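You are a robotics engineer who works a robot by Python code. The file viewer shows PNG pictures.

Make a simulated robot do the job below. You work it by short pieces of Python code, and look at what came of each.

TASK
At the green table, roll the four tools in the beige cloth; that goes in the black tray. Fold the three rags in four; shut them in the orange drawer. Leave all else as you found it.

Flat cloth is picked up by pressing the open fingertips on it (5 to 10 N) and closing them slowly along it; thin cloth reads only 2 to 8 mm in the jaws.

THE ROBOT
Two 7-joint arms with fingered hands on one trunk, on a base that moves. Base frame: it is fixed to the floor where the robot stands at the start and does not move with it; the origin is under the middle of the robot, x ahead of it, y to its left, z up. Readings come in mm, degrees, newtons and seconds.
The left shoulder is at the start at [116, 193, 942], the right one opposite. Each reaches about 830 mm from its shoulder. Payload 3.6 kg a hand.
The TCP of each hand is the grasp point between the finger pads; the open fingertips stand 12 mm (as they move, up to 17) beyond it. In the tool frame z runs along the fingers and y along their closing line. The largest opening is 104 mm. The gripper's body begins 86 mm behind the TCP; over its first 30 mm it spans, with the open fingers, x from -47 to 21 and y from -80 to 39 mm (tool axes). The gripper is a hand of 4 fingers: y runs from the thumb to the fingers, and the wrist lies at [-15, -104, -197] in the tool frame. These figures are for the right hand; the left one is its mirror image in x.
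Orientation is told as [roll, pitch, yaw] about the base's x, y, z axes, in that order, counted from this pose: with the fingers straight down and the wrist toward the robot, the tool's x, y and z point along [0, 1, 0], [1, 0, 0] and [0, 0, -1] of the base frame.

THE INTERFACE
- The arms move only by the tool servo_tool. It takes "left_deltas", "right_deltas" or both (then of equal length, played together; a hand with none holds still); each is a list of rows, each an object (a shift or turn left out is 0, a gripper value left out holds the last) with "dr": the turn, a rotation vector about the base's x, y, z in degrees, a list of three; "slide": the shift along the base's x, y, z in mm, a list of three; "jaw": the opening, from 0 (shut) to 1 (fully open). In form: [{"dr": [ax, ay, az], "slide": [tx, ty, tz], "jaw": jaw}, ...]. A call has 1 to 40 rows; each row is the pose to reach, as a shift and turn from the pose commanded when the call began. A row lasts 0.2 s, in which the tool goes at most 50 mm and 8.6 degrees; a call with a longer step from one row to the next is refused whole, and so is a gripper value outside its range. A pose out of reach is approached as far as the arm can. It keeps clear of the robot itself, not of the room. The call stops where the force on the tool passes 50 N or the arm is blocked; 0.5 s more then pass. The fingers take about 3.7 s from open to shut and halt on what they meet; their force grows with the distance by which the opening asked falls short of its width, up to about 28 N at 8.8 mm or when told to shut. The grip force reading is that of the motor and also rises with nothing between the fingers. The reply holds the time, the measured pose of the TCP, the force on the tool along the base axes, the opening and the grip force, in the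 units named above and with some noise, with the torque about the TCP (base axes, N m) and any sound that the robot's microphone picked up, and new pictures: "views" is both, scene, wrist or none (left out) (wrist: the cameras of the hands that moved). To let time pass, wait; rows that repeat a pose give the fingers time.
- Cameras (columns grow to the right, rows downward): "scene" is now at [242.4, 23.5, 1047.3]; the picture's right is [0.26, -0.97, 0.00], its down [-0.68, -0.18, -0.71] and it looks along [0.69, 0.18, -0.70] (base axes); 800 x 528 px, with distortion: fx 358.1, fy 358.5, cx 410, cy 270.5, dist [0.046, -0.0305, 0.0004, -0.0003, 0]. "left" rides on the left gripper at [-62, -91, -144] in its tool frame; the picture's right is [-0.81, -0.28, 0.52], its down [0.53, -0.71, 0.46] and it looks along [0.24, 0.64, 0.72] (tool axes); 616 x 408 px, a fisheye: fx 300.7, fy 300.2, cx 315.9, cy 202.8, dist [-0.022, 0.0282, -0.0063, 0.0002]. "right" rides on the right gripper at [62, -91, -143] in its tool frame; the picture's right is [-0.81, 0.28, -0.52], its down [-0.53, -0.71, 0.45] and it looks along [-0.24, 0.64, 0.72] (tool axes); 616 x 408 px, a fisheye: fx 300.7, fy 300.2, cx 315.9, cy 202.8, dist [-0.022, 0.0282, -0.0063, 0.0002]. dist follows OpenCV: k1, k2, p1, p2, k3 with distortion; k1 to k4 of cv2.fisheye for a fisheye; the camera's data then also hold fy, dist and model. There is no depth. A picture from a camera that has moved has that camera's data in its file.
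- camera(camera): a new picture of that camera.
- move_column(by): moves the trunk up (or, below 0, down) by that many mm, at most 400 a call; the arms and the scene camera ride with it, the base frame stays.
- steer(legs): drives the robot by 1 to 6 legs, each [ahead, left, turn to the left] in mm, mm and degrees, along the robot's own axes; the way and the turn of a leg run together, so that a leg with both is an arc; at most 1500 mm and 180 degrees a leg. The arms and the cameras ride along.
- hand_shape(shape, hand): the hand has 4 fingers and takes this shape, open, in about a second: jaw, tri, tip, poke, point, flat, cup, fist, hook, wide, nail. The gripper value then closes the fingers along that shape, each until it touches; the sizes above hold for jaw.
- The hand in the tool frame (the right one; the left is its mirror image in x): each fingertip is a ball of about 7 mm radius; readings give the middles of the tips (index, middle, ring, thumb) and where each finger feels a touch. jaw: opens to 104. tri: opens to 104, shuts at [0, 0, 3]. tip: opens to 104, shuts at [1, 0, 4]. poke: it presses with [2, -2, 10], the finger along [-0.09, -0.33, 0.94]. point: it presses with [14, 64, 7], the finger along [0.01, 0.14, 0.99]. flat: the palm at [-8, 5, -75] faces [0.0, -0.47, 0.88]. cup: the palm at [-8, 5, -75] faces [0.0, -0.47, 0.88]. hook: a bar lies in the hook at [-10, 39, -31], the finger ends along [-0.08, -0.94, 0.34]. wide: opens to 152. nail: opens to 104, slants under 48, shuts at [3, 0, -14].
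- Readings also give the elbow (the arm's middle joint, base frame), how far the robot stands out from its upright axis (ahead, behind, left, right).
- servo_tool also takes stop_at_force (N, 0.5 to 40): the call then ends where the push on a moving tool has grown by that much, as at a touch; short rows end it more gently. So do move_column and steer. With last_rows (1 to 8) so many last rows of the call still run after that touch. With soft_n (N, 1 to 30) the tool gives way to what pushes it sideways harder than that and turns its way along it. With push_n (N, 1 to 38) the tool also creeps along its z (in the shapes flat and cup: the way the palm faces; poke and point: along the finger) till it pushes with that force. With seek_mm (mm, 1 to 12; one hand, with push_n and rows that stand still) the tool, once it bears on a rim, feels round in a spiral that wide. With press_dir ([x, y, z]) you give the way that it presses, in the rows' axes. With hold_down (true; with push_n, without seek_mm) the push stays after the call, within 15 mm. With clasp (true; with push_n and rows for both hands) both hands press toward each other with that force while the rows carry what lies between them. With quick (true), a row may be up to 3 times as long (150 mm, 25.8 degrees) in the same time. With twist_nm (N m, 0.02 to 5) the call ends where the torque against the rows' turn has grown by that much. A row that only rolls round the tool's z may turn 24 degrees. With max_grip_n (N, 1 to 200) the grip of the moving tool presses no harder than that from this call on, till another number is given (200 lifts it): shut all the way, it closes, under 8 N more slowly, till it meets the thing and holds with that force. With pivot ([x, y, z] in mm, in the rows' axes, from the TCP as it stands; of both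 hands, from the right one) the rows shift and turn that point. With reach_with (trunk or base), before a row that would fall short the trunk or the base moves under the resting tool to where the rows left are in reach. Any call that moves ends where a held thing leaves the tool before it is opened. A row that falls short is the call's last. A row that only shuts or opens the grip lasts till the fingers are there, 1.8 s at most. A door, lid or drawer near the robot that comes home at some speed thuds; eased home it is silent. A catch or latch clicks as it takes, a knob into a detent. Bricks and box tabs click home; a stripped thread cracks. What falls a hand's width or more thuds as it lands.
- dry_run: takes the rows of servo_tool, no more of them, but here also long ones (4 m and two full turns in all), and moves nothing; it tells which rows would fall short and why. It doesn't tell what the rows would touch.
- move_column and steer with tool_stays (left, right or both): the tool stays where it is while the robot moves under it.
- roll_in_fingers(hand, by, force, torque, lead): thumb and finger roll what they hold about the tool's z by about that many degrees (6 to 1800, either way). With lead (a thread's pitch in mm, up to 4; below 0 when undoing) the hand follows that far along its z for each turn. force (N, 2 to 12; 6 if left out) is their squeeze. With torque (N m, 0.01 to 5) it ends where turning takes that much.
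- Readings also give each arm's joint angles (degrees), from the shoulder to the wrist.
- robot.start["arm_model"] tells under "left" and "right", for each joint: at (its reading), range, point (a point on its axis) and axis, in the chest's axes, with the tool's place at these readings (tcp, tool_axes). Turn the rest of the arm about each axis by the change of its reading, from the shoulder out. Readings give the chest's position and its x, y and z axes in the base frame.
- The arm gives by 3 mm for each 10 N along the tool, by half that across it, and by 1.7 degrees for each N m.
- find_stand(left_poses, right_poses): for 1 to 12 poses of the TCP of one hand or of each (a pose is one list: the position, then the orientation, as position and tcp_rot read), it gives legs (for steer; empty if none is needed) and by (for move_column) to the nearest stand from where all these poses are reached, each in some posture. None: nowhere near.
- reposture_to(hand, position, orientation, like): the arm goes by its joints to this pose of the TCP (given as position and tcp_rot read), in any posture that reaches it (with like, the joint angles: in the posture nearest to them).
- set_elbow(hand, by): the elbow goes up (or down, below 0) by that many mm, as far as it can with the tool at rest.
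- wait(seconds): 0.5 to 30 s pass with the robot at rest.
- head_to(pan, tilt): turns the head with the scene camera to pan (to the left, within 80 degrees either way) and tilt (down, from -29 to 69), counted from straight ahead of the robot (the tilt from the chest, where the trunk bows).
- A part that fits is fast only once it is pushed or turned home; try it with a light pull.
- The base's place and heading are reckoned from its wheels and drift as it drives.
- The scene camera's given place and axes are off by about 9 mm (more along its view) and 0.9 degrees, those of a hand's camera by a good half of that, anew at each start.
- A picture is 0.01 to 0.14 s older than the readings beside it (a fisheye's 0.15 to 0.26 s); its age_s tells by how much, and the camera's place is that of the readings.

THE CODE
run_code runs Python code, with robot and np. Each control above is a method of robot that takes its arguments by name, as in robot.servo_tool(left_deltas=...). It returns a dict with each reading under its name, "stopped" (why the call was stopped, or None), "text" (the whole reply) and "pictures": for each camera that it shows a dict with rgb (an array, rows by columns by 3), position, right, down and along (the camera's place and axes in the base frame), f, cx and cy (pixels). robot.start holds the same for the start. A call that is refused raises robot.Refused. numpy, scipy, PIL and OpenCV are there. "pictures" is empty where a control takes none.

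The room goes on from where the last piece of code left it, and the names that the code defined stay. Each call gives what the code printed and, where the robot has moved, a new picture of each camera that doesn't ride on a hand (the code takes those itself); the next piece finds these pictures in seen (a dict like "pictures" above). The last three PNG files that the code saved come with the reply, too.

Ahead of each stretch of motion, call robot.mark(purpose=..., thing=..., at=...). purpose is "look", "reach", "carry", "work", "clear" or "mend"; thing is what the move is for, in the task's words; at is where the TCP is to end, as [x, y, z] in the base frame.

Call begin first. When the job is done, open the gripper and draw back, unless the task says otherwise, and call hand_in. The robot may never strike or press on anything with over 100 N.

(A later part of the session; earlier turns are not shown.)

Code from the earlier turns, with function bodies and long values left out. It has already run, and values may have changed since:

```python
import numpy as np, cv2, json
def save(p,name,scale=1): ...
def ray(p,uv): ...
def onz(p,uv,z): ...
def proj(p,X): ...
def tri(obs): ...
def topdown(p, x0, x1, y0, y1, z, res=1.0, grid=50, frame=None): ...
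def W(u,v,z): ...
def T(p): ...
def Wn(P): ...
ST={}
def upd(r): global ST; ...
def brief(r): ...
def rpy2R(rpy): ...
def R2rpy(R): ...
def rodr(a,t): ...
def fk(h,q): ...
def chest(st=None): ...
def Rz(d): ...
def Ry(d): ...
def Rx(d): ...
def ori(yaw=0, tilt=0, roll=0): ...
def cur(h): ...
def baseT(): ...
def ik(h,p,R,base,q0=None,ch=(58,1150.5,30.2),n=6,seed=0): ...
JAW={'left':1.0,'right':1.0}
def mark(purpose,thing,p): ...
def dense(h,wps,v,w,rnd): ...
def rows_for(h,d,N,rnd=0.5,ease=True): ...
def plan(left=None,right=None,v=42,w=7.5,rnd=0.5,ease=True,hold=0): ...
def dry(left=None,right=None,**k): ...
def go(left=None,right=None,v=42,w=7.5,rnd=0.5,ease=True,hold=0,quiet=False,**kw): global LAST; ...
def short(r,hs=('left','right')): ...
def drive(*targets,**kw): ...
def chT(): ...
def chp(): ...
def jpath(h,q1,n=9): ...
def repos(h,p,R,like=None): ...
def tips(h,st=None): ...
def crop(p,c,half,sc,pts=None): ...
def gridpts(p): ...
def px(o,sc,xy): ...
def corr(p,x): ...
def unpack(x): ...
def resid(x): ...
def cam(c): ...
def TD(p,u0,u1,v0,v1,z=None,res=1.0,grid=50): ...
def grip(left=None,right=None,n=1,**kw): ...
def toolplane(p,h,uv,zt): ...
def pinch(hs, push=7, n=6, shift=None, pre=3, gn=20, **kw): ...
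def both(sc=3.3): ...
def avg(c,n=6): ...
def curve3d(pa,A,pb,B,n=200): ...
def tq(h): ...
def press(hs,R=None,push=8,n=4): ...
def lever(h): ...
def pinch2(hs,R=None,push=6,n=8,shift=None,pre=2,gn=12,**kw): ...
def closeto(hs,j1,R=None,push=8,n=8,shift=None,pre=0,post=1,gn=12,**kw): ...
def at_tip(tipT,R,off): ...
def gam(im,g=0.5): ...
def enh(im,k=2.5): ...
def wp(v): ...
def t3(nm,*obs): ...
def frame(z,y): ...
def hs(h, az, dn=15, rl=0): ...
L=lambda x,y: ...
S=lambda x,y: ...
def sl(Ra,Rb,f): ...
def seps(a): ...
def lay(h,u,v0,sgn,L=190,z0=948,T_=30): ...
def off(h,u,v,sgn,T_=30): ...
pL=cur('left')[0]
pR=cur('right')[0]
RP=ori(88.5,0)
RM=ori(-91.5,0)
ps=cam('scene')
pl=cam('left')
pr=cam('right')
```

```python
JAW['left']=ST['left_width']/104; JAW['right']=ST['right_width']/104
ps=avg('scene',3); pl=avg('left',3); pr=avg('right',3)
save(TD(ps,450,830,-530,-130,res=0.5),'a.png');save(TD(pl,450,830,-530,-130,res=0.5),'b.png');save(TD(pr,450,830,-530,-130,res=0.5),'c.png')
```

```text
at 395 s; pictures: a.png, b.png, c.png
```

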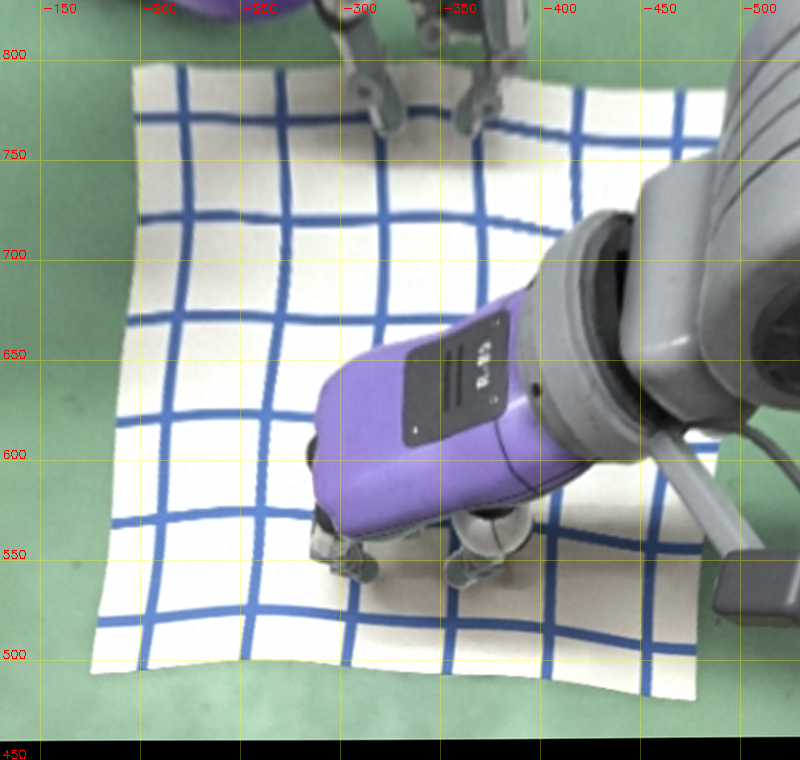

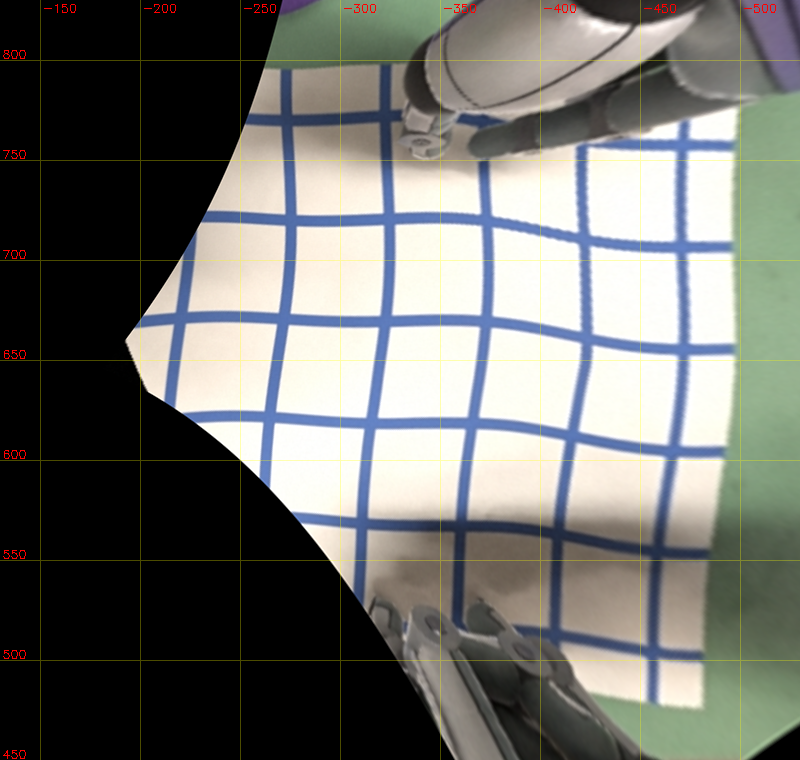

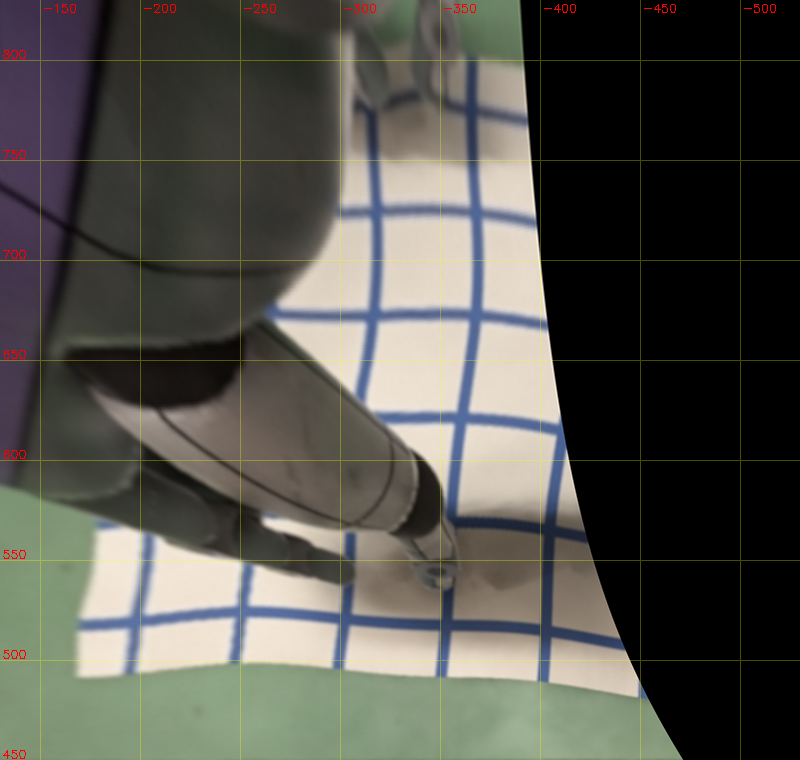

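```python
mark('mend','midline of the checked rag',(752,-346,813))
RP=ori(86.5,0.3); RM=ori(-93.5,0.2)
r=go(left=[((752,-346.5,823),RM,0.52,2)],right=[((537,-332,823),RP,0.52,2)],ease=False,hold=2)
r=go(left=[((752,-346.5,815),RM,0.52,8)],right=[((537,-332,815),RP,0.52,8)],ease=False)
press(['left','right'],R={'left':RM,'right':RP},push=7.5)
```

```text
t396.4 left p[ 752.  -346.5  823.3] rpy[  0.   -0.2 -93.5] F[ 0.1 -0.   0.2] w51.1 g0.0 q[106  20 -77  65 103 -67 -56]
t396.4 right p[ 536.9 -331.5  823.3] rpy[ 0.3 -0.5 86.5] F[-0.1 -0.2 -0.5] w52.2 g0.0 q[100  43 -84 127  75 -55  -5]
   | left joints allow a turn about the tool's z of: [30.0, -190.0]
   | right joints allow a turn about the tool's z of: [140.0, -190.0]
t397.2 left p[ 752.  -346.5  815. ] rpy[  0.   -0.2 -93.5] F[ 0.1 -0.1  0.4] w51.1 g0.0 q[105  20 -77  65 103 -67 -57]
t397.2 right p[ 537.2 -332.8  814.8] rpy[-0.2  0.  86.5] F[ 0.2 -0.2 -0.3] w52.2 g0.1 q[100  43 -84 127  74 -55  -5]
   | left joints allow a turn about the tool's z of: [30.0, -190.0]
   | right joints allow a turn about the tool's z of: [140.0, -190.0]
t398.5 left p[ 751.7 -346.8  812.5] rpy[  0.3  -0.1 -93.5] F[-0.5  0.2  8.9] w53.3 g0.1 q[105  19 -77  64 102 -66 -57]
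t398.5 right p[ 536.9 -331.9  812.8] rpy[-0.4 -0.2 86.5] F[-0.3 -0.4  9.1] w55.1 g0.1 q[ 99  43 -84 127  73 -55  -5]
   | left joints allow a turn about the tool's z of: [30.0, -190.0]
   | right joints allow a turn about the tool's z of: [90.0, -190.0]
left lever (array([  3.4, -28.3]), array([-0.4, -0.1, -8.9]))
right lever (array([  2.5, -30.9]), array([ 0.2, -0.4, -9.1]))
at 399 s; pictures: scene
```

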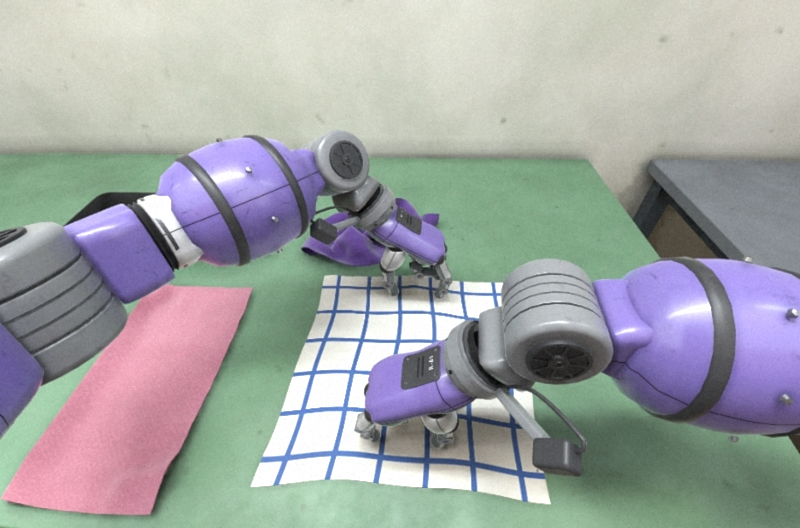

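```python
RP=ori(86.5,-0.7); RM=ori(-93.5,-0.8)
press(['left','right'],R={'left':RM,'right':RP},push=7.5,n=3)
for h in ('left','right'): print(ST[h+'_fingertips'],ST.get(h+'_touch'))
```

```text
t399.6 left p[ 752.1 -347.   813.1] rpy[ -0.1   0.3 -93.5] F[-0.1  1.2  7.1] w54.4 g0.0 q[105  19 -77  64 102 -67 -57]
t399.6 right p[ 537.2 -331.8  812.7] rpy[ 0.2  0.1 86.5] F[ 0.3 -0.9  6.4] w54.4 g0.0 q[ 99  43 -84 126  74 -55  -5]
   | left joints allow a turn about the tool's z of: [30.0, -190.0]
   | right joints allow a turn about the tool's z of: [140.0, -190.0]
left lever (array([0.9, 9.5]), array([-0.2, -1.2, -7.1]))
right lever (array([ 4.9, -2.1]), array([-0.3, -0.9, -6.4]))
[[-0.1, 34.1, 4.0], [7.9, -3.0, -47.1], [24.7, -7.4, -55.9], [0.3, -34.9, 4.6]] None
[[0.2, 34.8, 4.4], [-9.0, -4.5, -45.9], [-25.9, -8.2, -54.2], [-0.2, -35.2, 3.0]] None
at 400 s; pictures: scene
```

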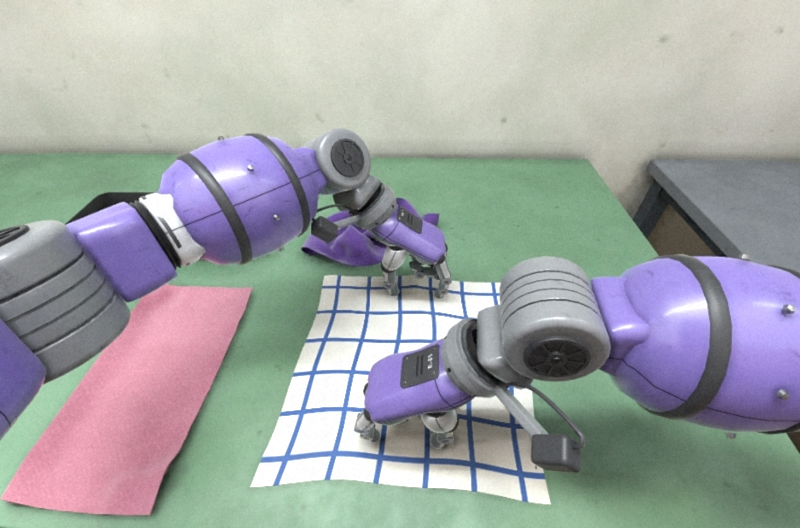

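```python
mark('work','fold the checked rag in half',(752,-346,965))
def pinch_close(hs_,push=7,gn=8,step=0.045,shift=None):
    for k in range(4):
        n=max(3,int(np.ceil(max(JAW[h] for h in hs_)/step)))
        r=closeto(hs_,0.0,push=push,n=n,post=3,pre=0,gn=gn,shift=shift if k==0 else None)
        if not r['stopped']: return True
        if 'left the tool' not in r['stopped']: return False
    return False
ok=pinch_close(['left','right'],push=7)
ps=cam('scene'); pl=cam('left'); pr=cam('right')
save(pl,'b.png',1.5);save(pr,'c.png',1.5)
```

```text
t403.5 left p[ 752.2 -347.4  811.2] rpy[ -0.1   0.4 -93.5] F[ 0.3 -0.2  7.4] w11.5 g8.1 q[105  19 -77  64 102 -67 -57]
t403.5 right p[ 537.6 -332.   811.4] rpy[ 0.2  0.1 86.5] F[-0.2  0.2  5.6] w10.1 g8.6 q[ 99  43 -84 126  74 -55  -6]
   | left_touch: [-, -, -, [-3.3, -11.4, 11.5]]
   | left joints allow a turn about the tool's z of: [30.0, -190.0]
   | right joints allow a turn about the tool's z of: [140.0, -190.0]
left tips [[-2.1, 6.2, 2.7], [7.2, -2.0, -58.5], [25.0, -4.2, -65.0], [-1.5, -7.8, 1.3]] lever (array([-2.8, -6.6]), array([ 0.3,  0.2, -7.4]))
right tips [[2.8, 6.2, 1.9], [-8.9, -1.8, -58.6], [-24.8, -3.8, -64.4], [-0.6, -8.1, 0.5]] lever (array([7.7, 4. ]), array([ 0.2,  0.1, -5.6]))
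at 403 s; pictures: scene, b.png, c.png
```

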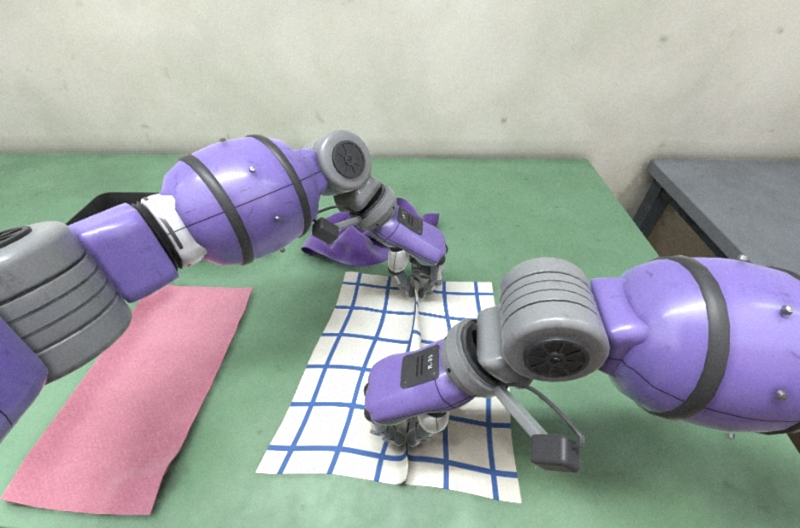

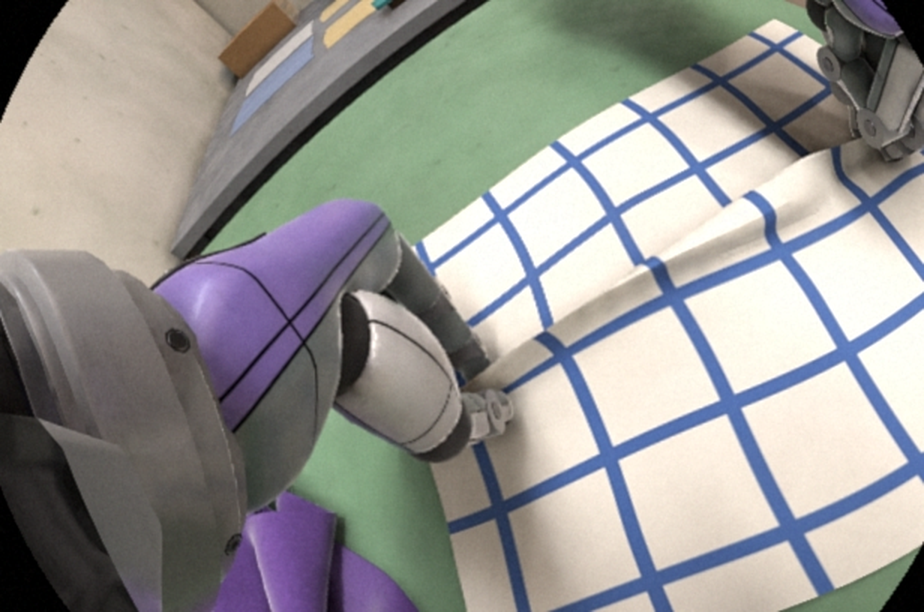

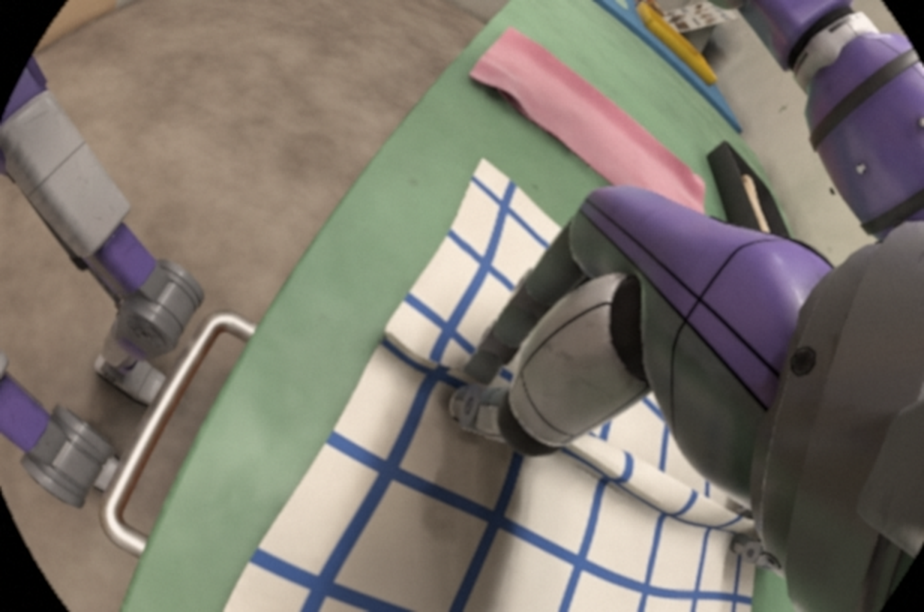

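```python
save(TD(ps,450,830,-530,-130,res=0.5),'a.png');save(TD(pl,450,830,-530,-130,res=0.5),'b.png');save(TD(pr,450,830,-530,-130,res=0.5),'c.png')
```

```text
at 403 s; pictures: a.png, b.png, c.png
```

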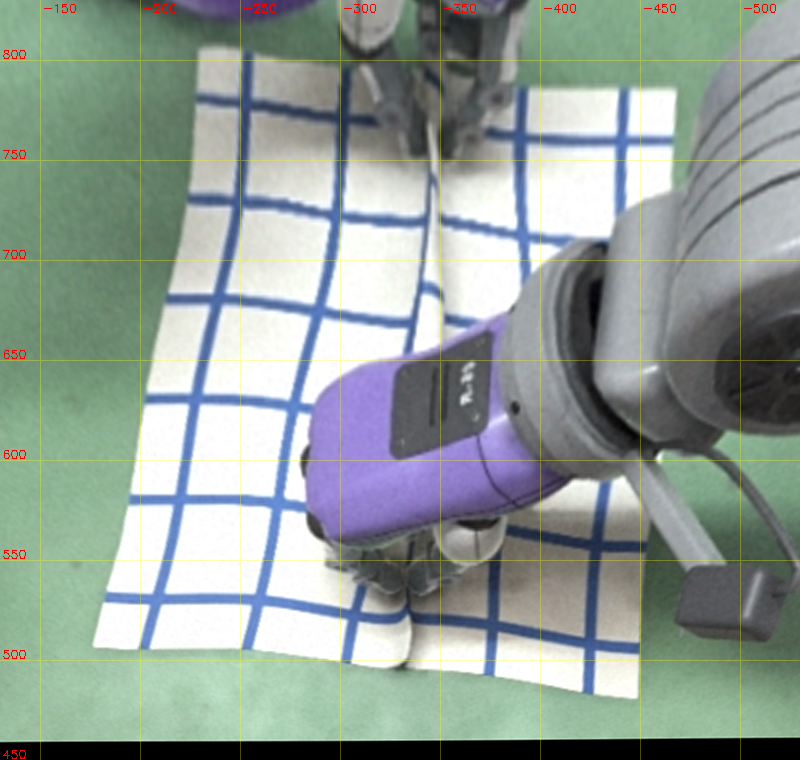

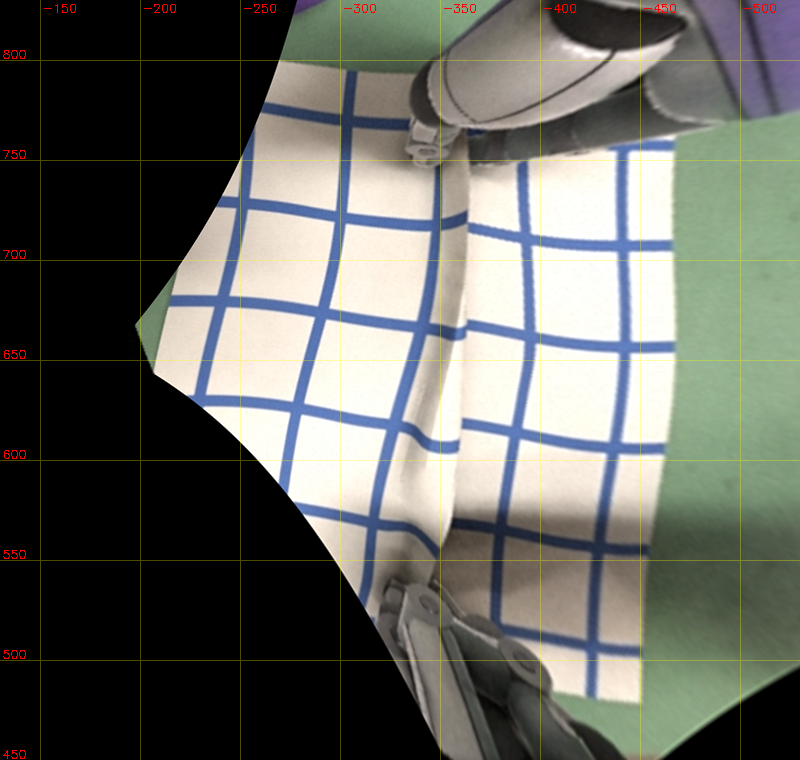

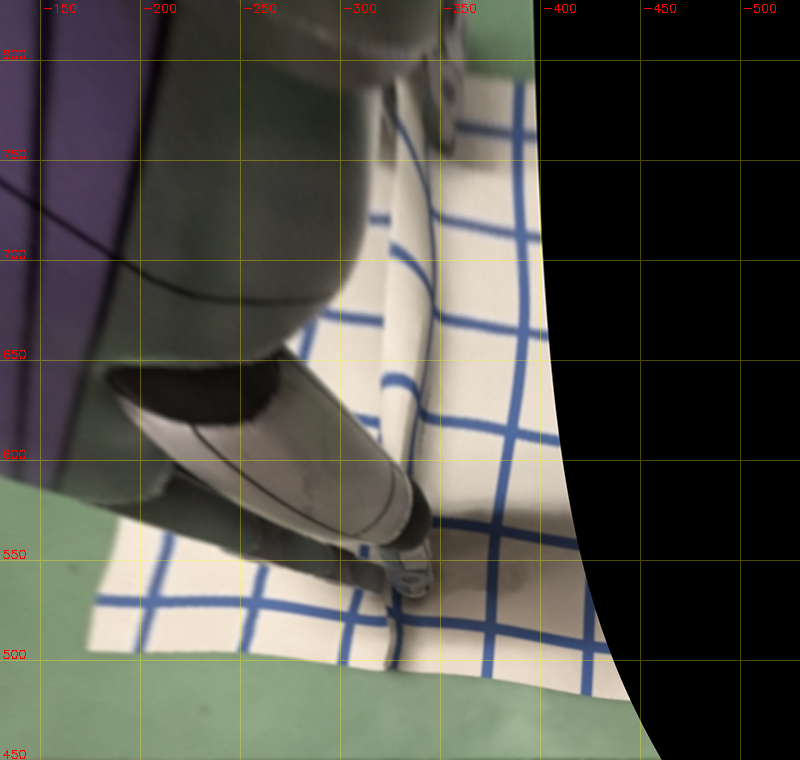

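```python
mark('mend','midline of the checked rag',(538,-332,813))
Ro=ori(86.5,3)
r=go(right=[((538.5,-317.5,815.5),Ro,0.29,4)],ease=False,hold=2)
RP=ori(86.5,-1.3)
press(['right'],R={'right':RP},push=7.5,n=4)
print(ST['right_fingertips'])
ps=avg('scene',2); save(TD(ps,450,830,-530,-130,res=0.5),'a.png')
```

```text
t405.1 right p[ 537.7 -318.3  814.2] rpy[ 0.2 -2.5 86.6] F[ 0.3 -0.2  4. ] w33.5 g0.1 q[ 98  42 -84 126  73 -53  -5]
   | left_touch: [-, -, -, [-3.9, -11.1, 11.6]]
   | right joints allow a turn about the tool's z of: [90.0, -190.0]
t406.2 right p[ 537.6 -317.4  813. ] rpy[-0.2  0.7 86.7] F[-1.   0.5  5.3] w31.0 g0.1 q[100  40 -84 125  72 -56  -3]
   | left_touch: [-, -, -, [-4.4, -10.8, 10.3]]
   | right joints allow a turn about the tool's z of: [140.0, -190.0]
right lever (array([-1. , 21.3]), array([ 1. ,  0.4, -5.3]))
[[-0.9, 21.1, 3.6], [-7.6, -2.5, -48.0], [-24.3, -6.9, -54.9], [-0.4, -22.8, 2.8]]
at 406 s; pictures: scene, a.png
```

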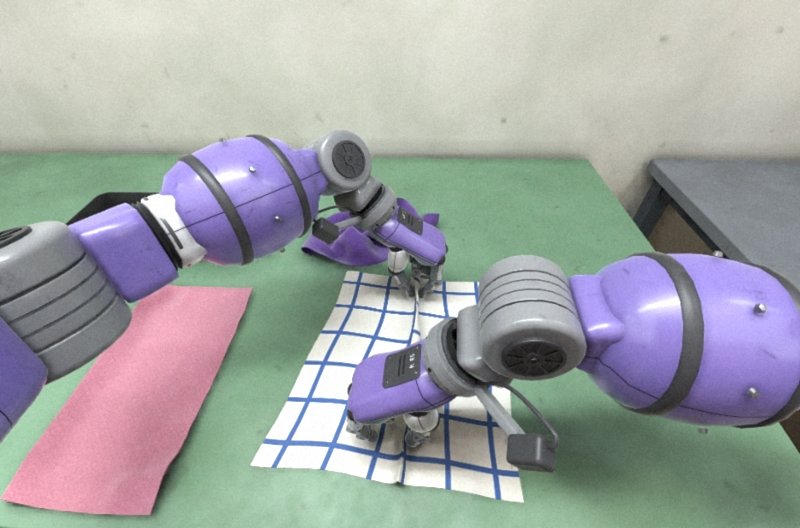

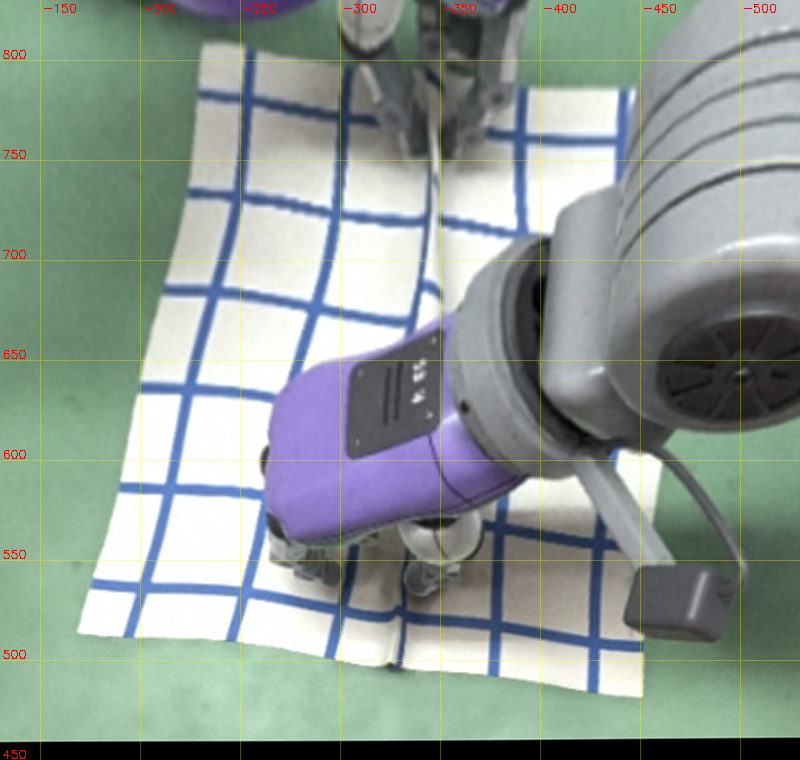

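```python
r=closeto(['right'],0.0,R={'right':ori(86.6,-0.45)},push=7.5,n=8,post=3,gn=8,shift={'right':(-1,-14,0)})
ps=avg('scene',2); save(TD(ps,450,830,-530,-130,res=0.5),'a.png')
```

```text
t408.6 right p[ 537.4 -330.5  810.7] rpy[ 0.   0.5 86.3] F[0.7 1.4 8.2] w15.5 g8.1 q[ 99  42 -84 126  73 -56  -5]
   | left_touch: [-, -, -, [-4.2, -11.1, 11.1]]
   | right joints allow a turn about the tool's z of: [140.0, -190.0]
right tips [[1.6, 7.6, 2.1], [-8.5, -1.7, -57.9], [-25.1, -3.8, -65.5], [1.6, -9.6, -0.1]] lever (array([ 0.9, 10.8]), array([-0.7,  1.4, -8.2]))
at 409 s; pictures: scene, a.png
```

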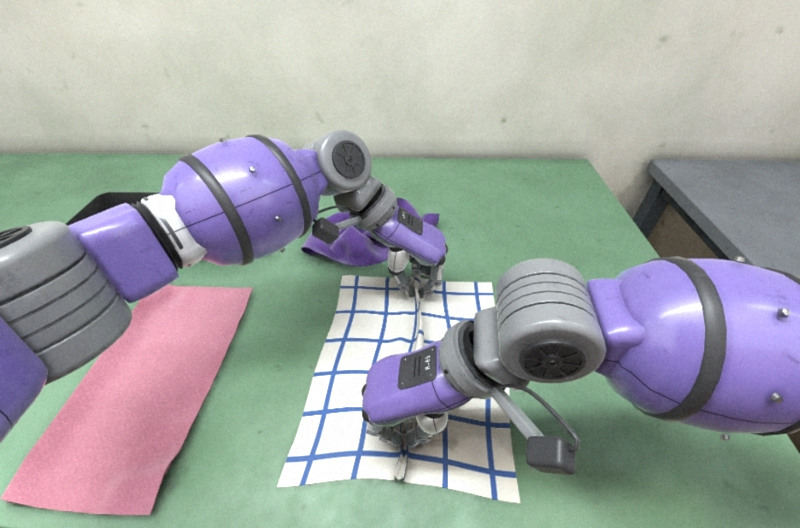

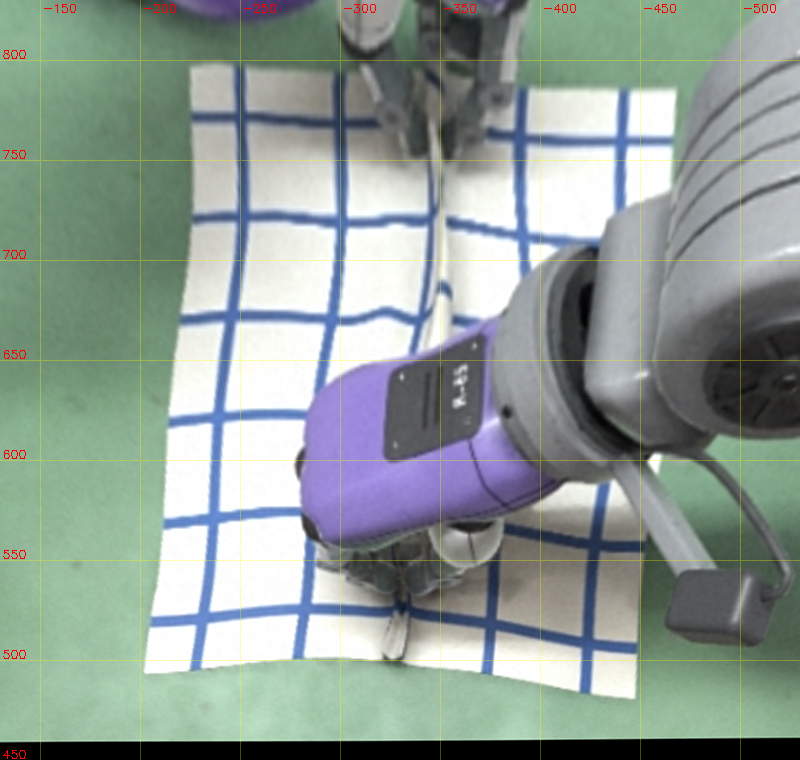

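```python
mark('work','fold the checked rag in half',(732,-340,960))
pL=cur('left')[0];pR=cur('right')[0]
RP=ori(86.5,0); RM=ori(-93.5,0)
r=go(left=[(pL+[0,0,12],RM,None,5),(pL+[0,0,45],RM,None,14),((733,-345,960),ori(-90,0),None,28)],right=[(pR+[0,0,12],RP,None,5),(pR+[0,0,45],RP,None,14),((517,-345,960),ori(90,0),None,28)],hold=1)
ps=cam('scene'); pl=cam('left'); pr=cam('right')
save(pl,'b.png',1.5);save(pr,'c.png',1.5)
```

```text
t411.3 left p[ 733.1 -344.2  956.3] rpy[ -0.1   0.2 -90.1] F[-0.1 -0.1  0. ] w11.5 g7.8 q[118  24 -73  76 105 -75 -40]
t411.3 right p[ 516.5 -347.   956.4] rpy[-0.1  0.4 89.9] F[ 0.   0.  -0.2] w6.8 g8.0 q[115  45 -71 133  97 -67  -2]
   | left joints allow a turn about the tool's z of: [50.0, -200.0]
   | right joints allow a turn about the tool's z of: [30.0, -190.0]
at 413 s; pictures: scene, b.png, c.png
```

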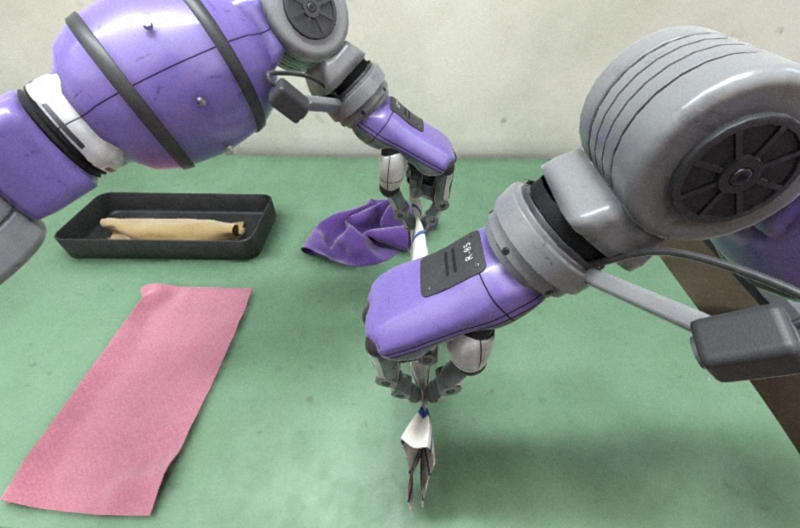

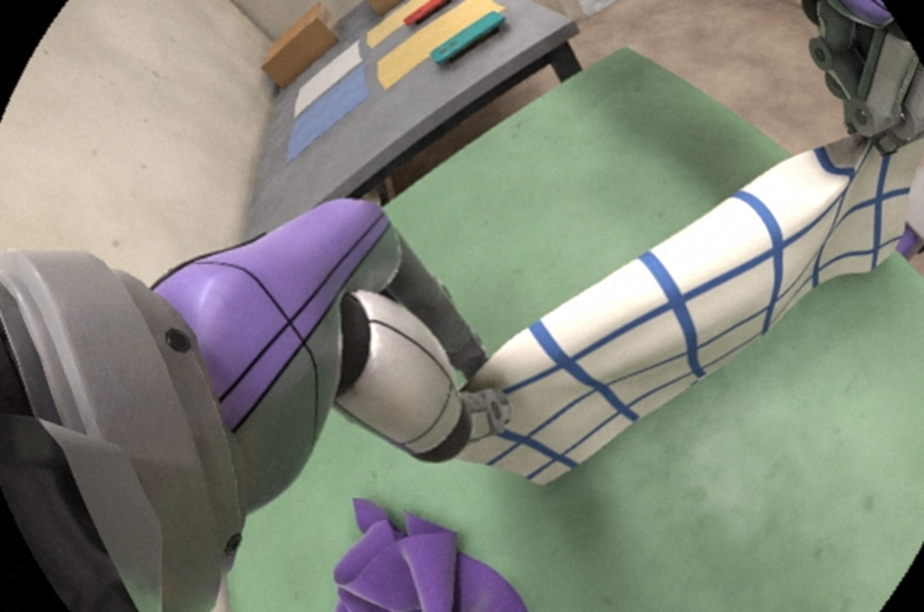

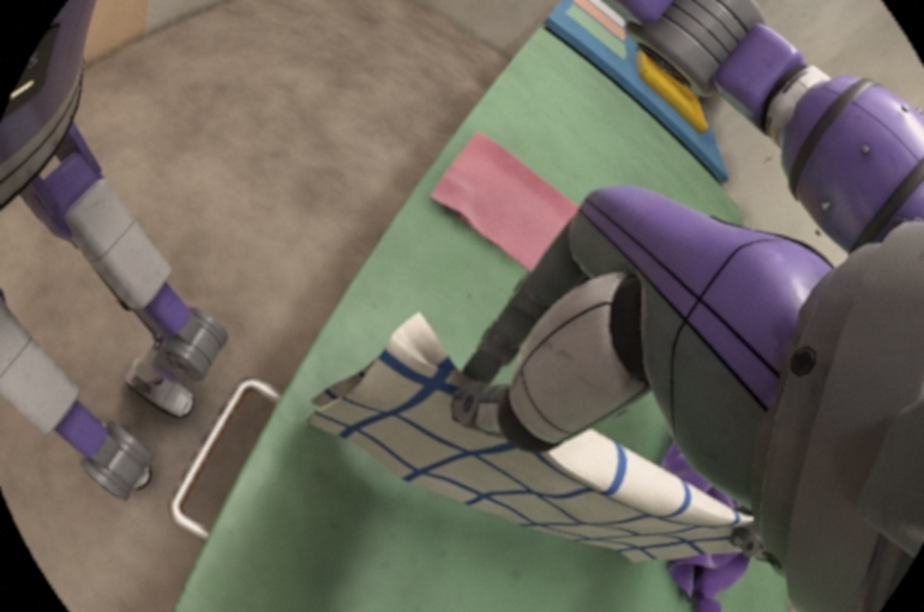

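```python
wl=lay('left',734,-345,1,L=178,z0=934); wr=lay('right',516,-345,1,L=178,z0=934)
r=dry(left=wl,right=wr)
if 'short' not in r['text']:
    r=go(left=wl,right=wr)
    ps=cam('scene'); pl=cam('left'); pr=cam('right')
    save(pl,'b.png',1.5);save(pr,'c.png',1.5)
```

```text
rows 12 every row is in reach
left fingertips at the last pose, as now bent (base frame): [[746.0, 94.0, 827.0], [743.0, 132.0, 875.0], [756.0, 144.0, 880.0], [742.0, 106.0, 821.0]]
right fingertips at the last pose, as now bent (base frame): [[539.0, 29.0, 820.0], [540.0, 54.0, 878.0], [555.0, 61.0, 885.0], [544.0, 17.0, 828.0]]
t415.9 left p[ 733.5 -166.7  825.6] rpy[ -0.2 -29.8 -89.9] F[-0.6  1.3 -1. ] w11.5 g7.3 q[ 88  43 -55  61 131 -78 -89]
t415.9 right p[ 516.6 -166.5  826.2] rpy[ 0.4 30.  90. ] F[ 0.7 -0.3 -1.3] w7.2 g8.1 q[113 -10 -92  90  80 -83   9]
   | left joints allow a turn about the tool's z of: [50.0, -60.0]
   | right joints allow a turn about the tool's z of: [70.0, -50.0]
at 416 s; pictures: scene, b.png, c.png
```

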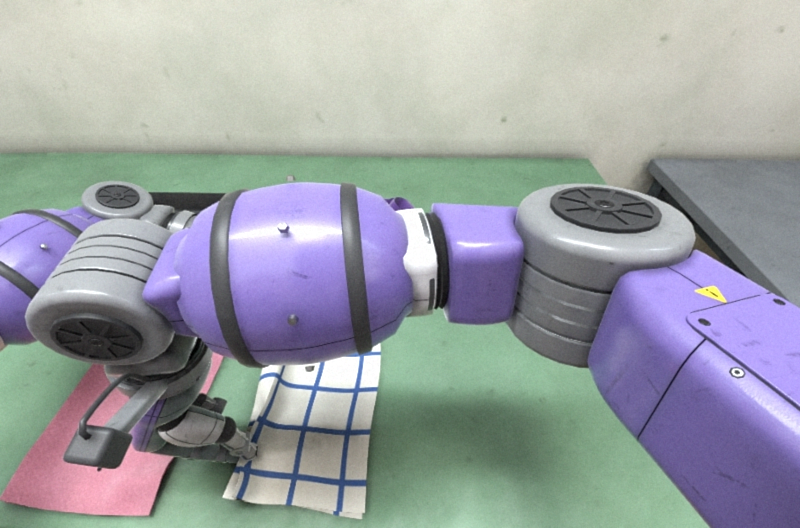

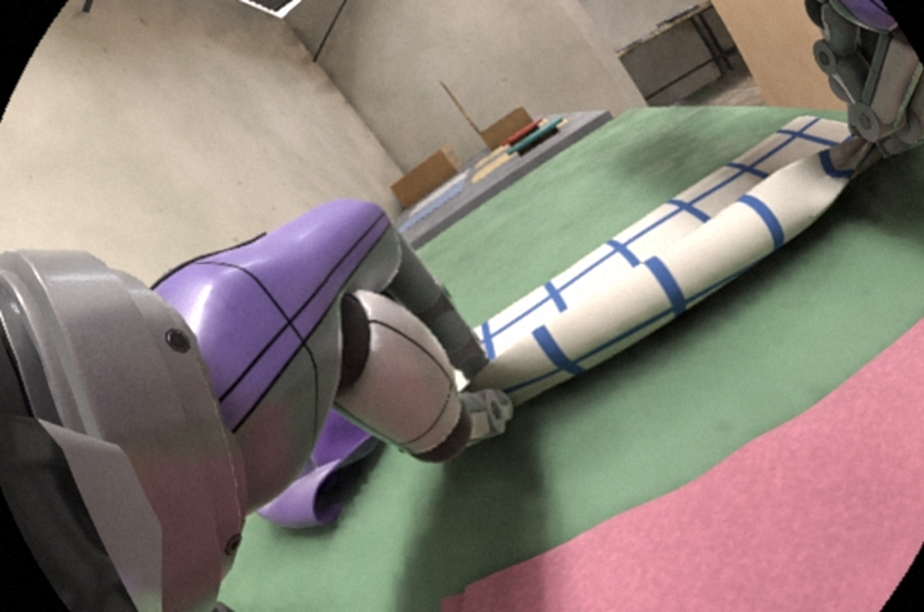

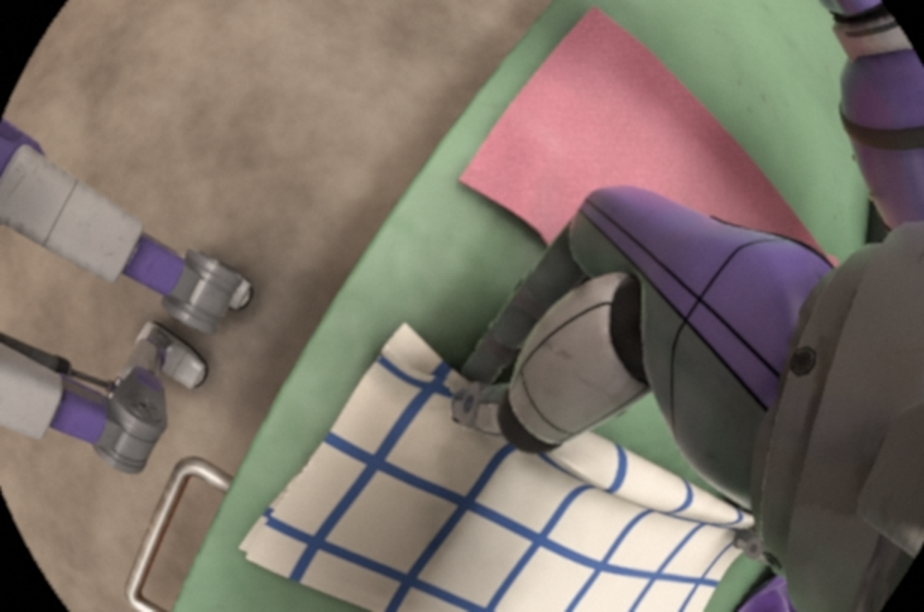

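```python
mark('clear','half-folded checked rag',(733,-147,900))
wl=off('left',733.5,-166.7,1)+[((840,-140,950),ori(0,0),0.42)]; wr=off('right',516.5,-166.7,1)+[((640,-330,945),ori(50,0),0.45),((840,-400,950),ori(0,0),0.42)]
# keep the two hands in step while they leave the crease
wl=off('left',733.5,-166.7,1)+[((790,-135,930),ori(-50,0),0.45),((840,-140,950),ori(0,0),0.42)]
a=plan(wl,wr); print(seps(a))
r=dry(left=wl,right=wr)
```

```text
[217. 217. 217. 217. 217. 217. 216. 208. 202. 203. 210. 222. 236. 242. 239. 238. 240. 243. 248. 256. 260.]
rows 21 every row is in reach
left fingertips at the last pose, as now bent (base frame): [[842.0, 163.0, 948.0], [831.0, 170.0, 1008.0], [823.0, 185.0, 1015.0], [829.0, 159.0, 949.0]]
right fingertips at the last pose, as now bent (base frame): [[933.0, -77.0, 947.0], [928.0, -89.0, 1009.0], [932.0, -105.0, 1016.0], [918.0, -83.0, 948.0]]
at 416 s; pictures: scene
```

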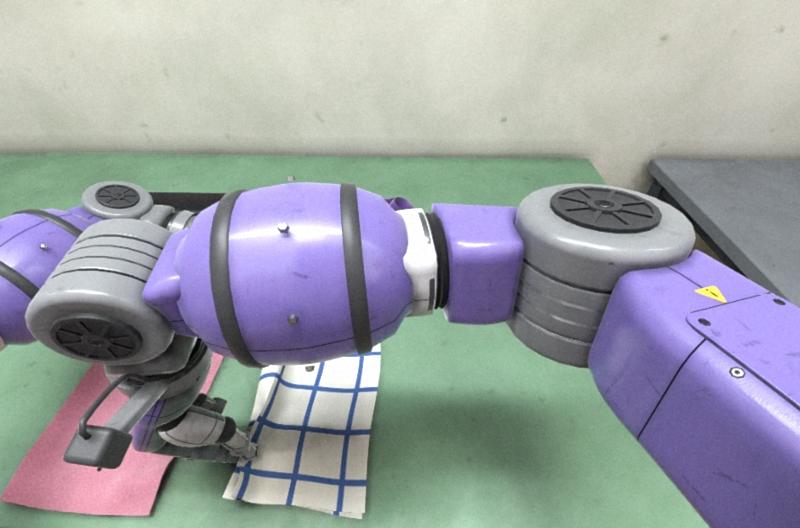

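```python
r=go(left=wl,right=wr)
ps=avg('scene',6); pl=avg('left',6); pr=avg('right',6)
save(crop(ps,(370,235),(90,60),6.5)[0],'a.png');save(pl,'b.png',1.8);save(pr,'c.png',1.8)
```

```text
t420.6 left p[ 840.3 -139.8  949.9] rpy[-0.3 -0.2  0.1] F[0.2 0.2 0. ] w44.6 g0.1 q[119  42 -77  84  61 -72  44]
t420.6 right p[ 839.8 -400.5  949.7] rpy[-0.4  0.  -0.1] F[-0.1  0.3 -0.2] w43.6 g0.0 q[118  24 -76  80  54 -80  54]
   | left joints allow a turn about the tool's z of: [80.0, -100.0]
   | right joints allow a turn about the tool's z of: [80.0, -80.0]
at 421 s; pictures: scene, a.png, b.png, c.png
```

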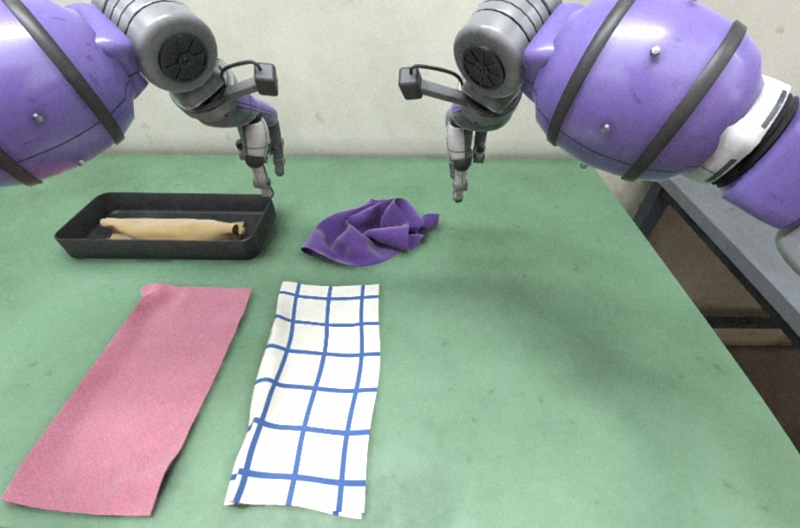

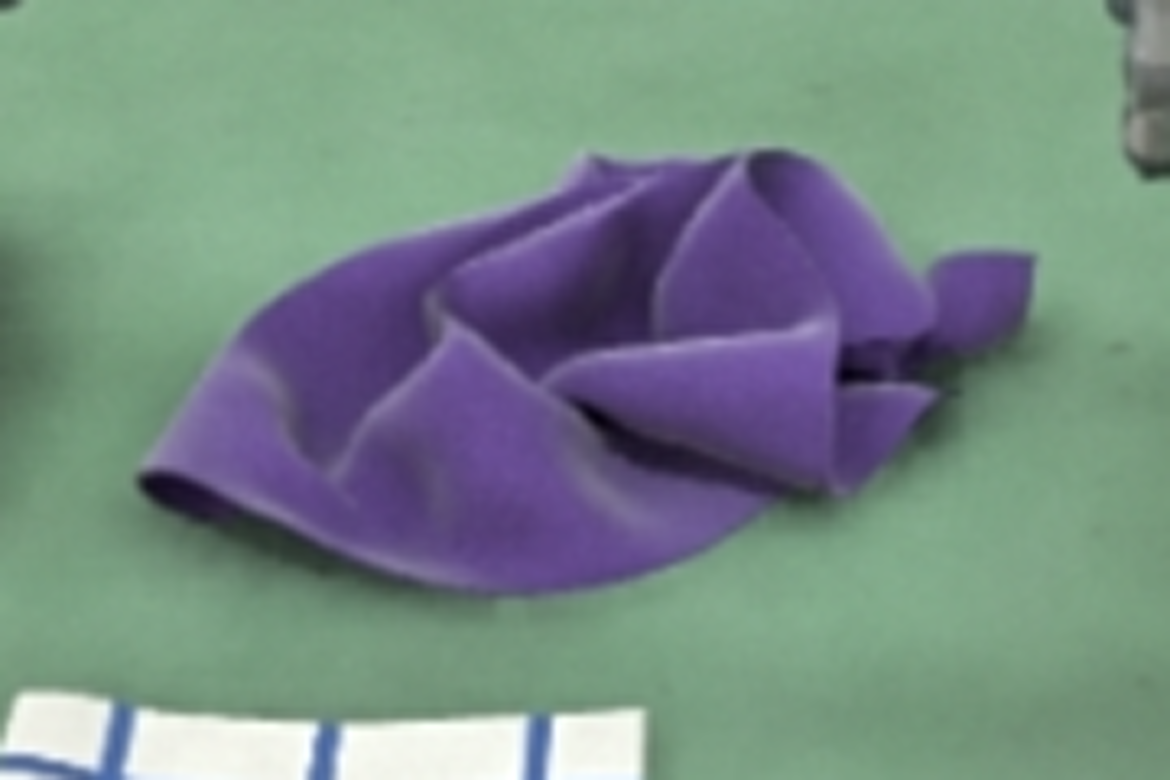

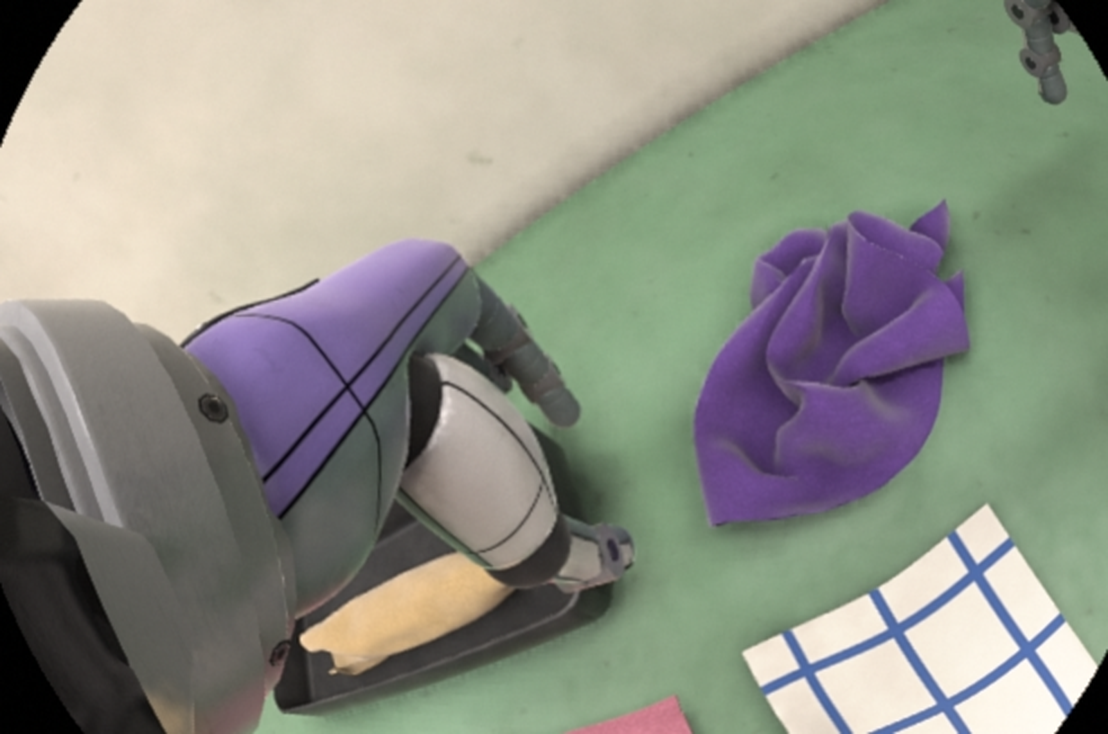

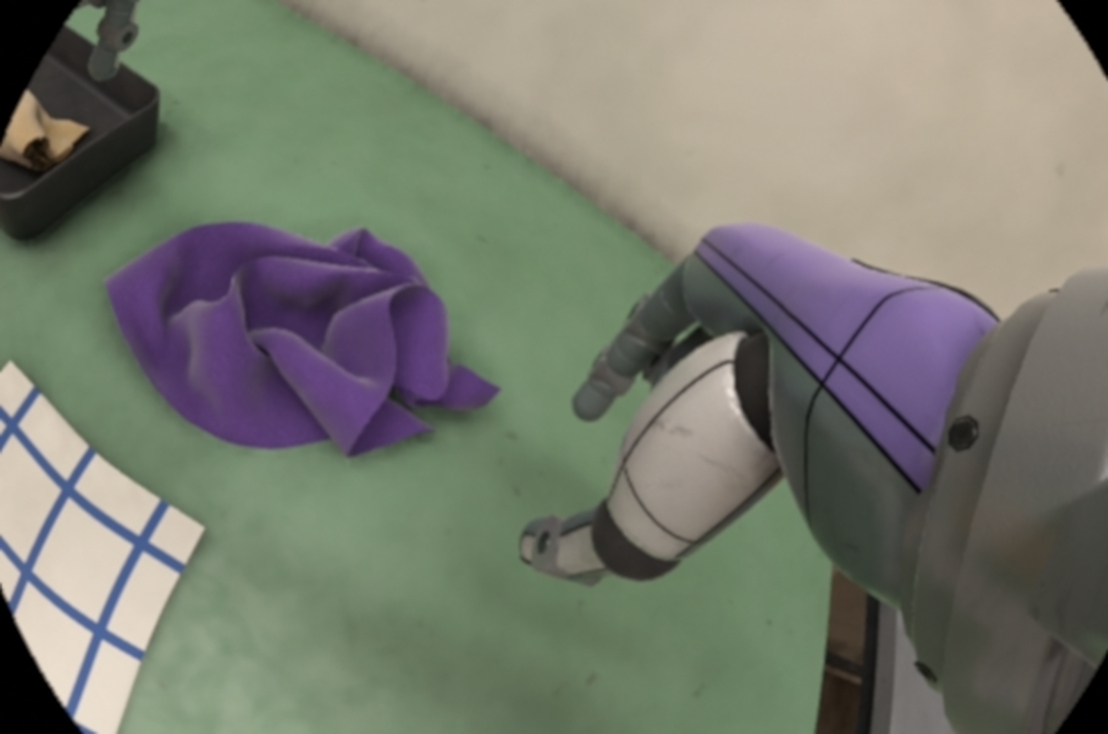

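```python
a,oa=crop(ps,(415,225),(40,35),13); b,ob=crop(pl,(505,150),(50,55),9); c,oc=crop(pr,(225,205),(60,55),9)
print(oa,ob,oc)
g=lambda im:(255*(im/255.)**0.7).astype(np.uint8)
save(g(a),'a.png');save(g(b),'b.png');save(g(c),'c.png')
```

```text
(375, 190) (455, 95) (165, 150)
at 421 s; pictures: a.png, b.png, c.png
```

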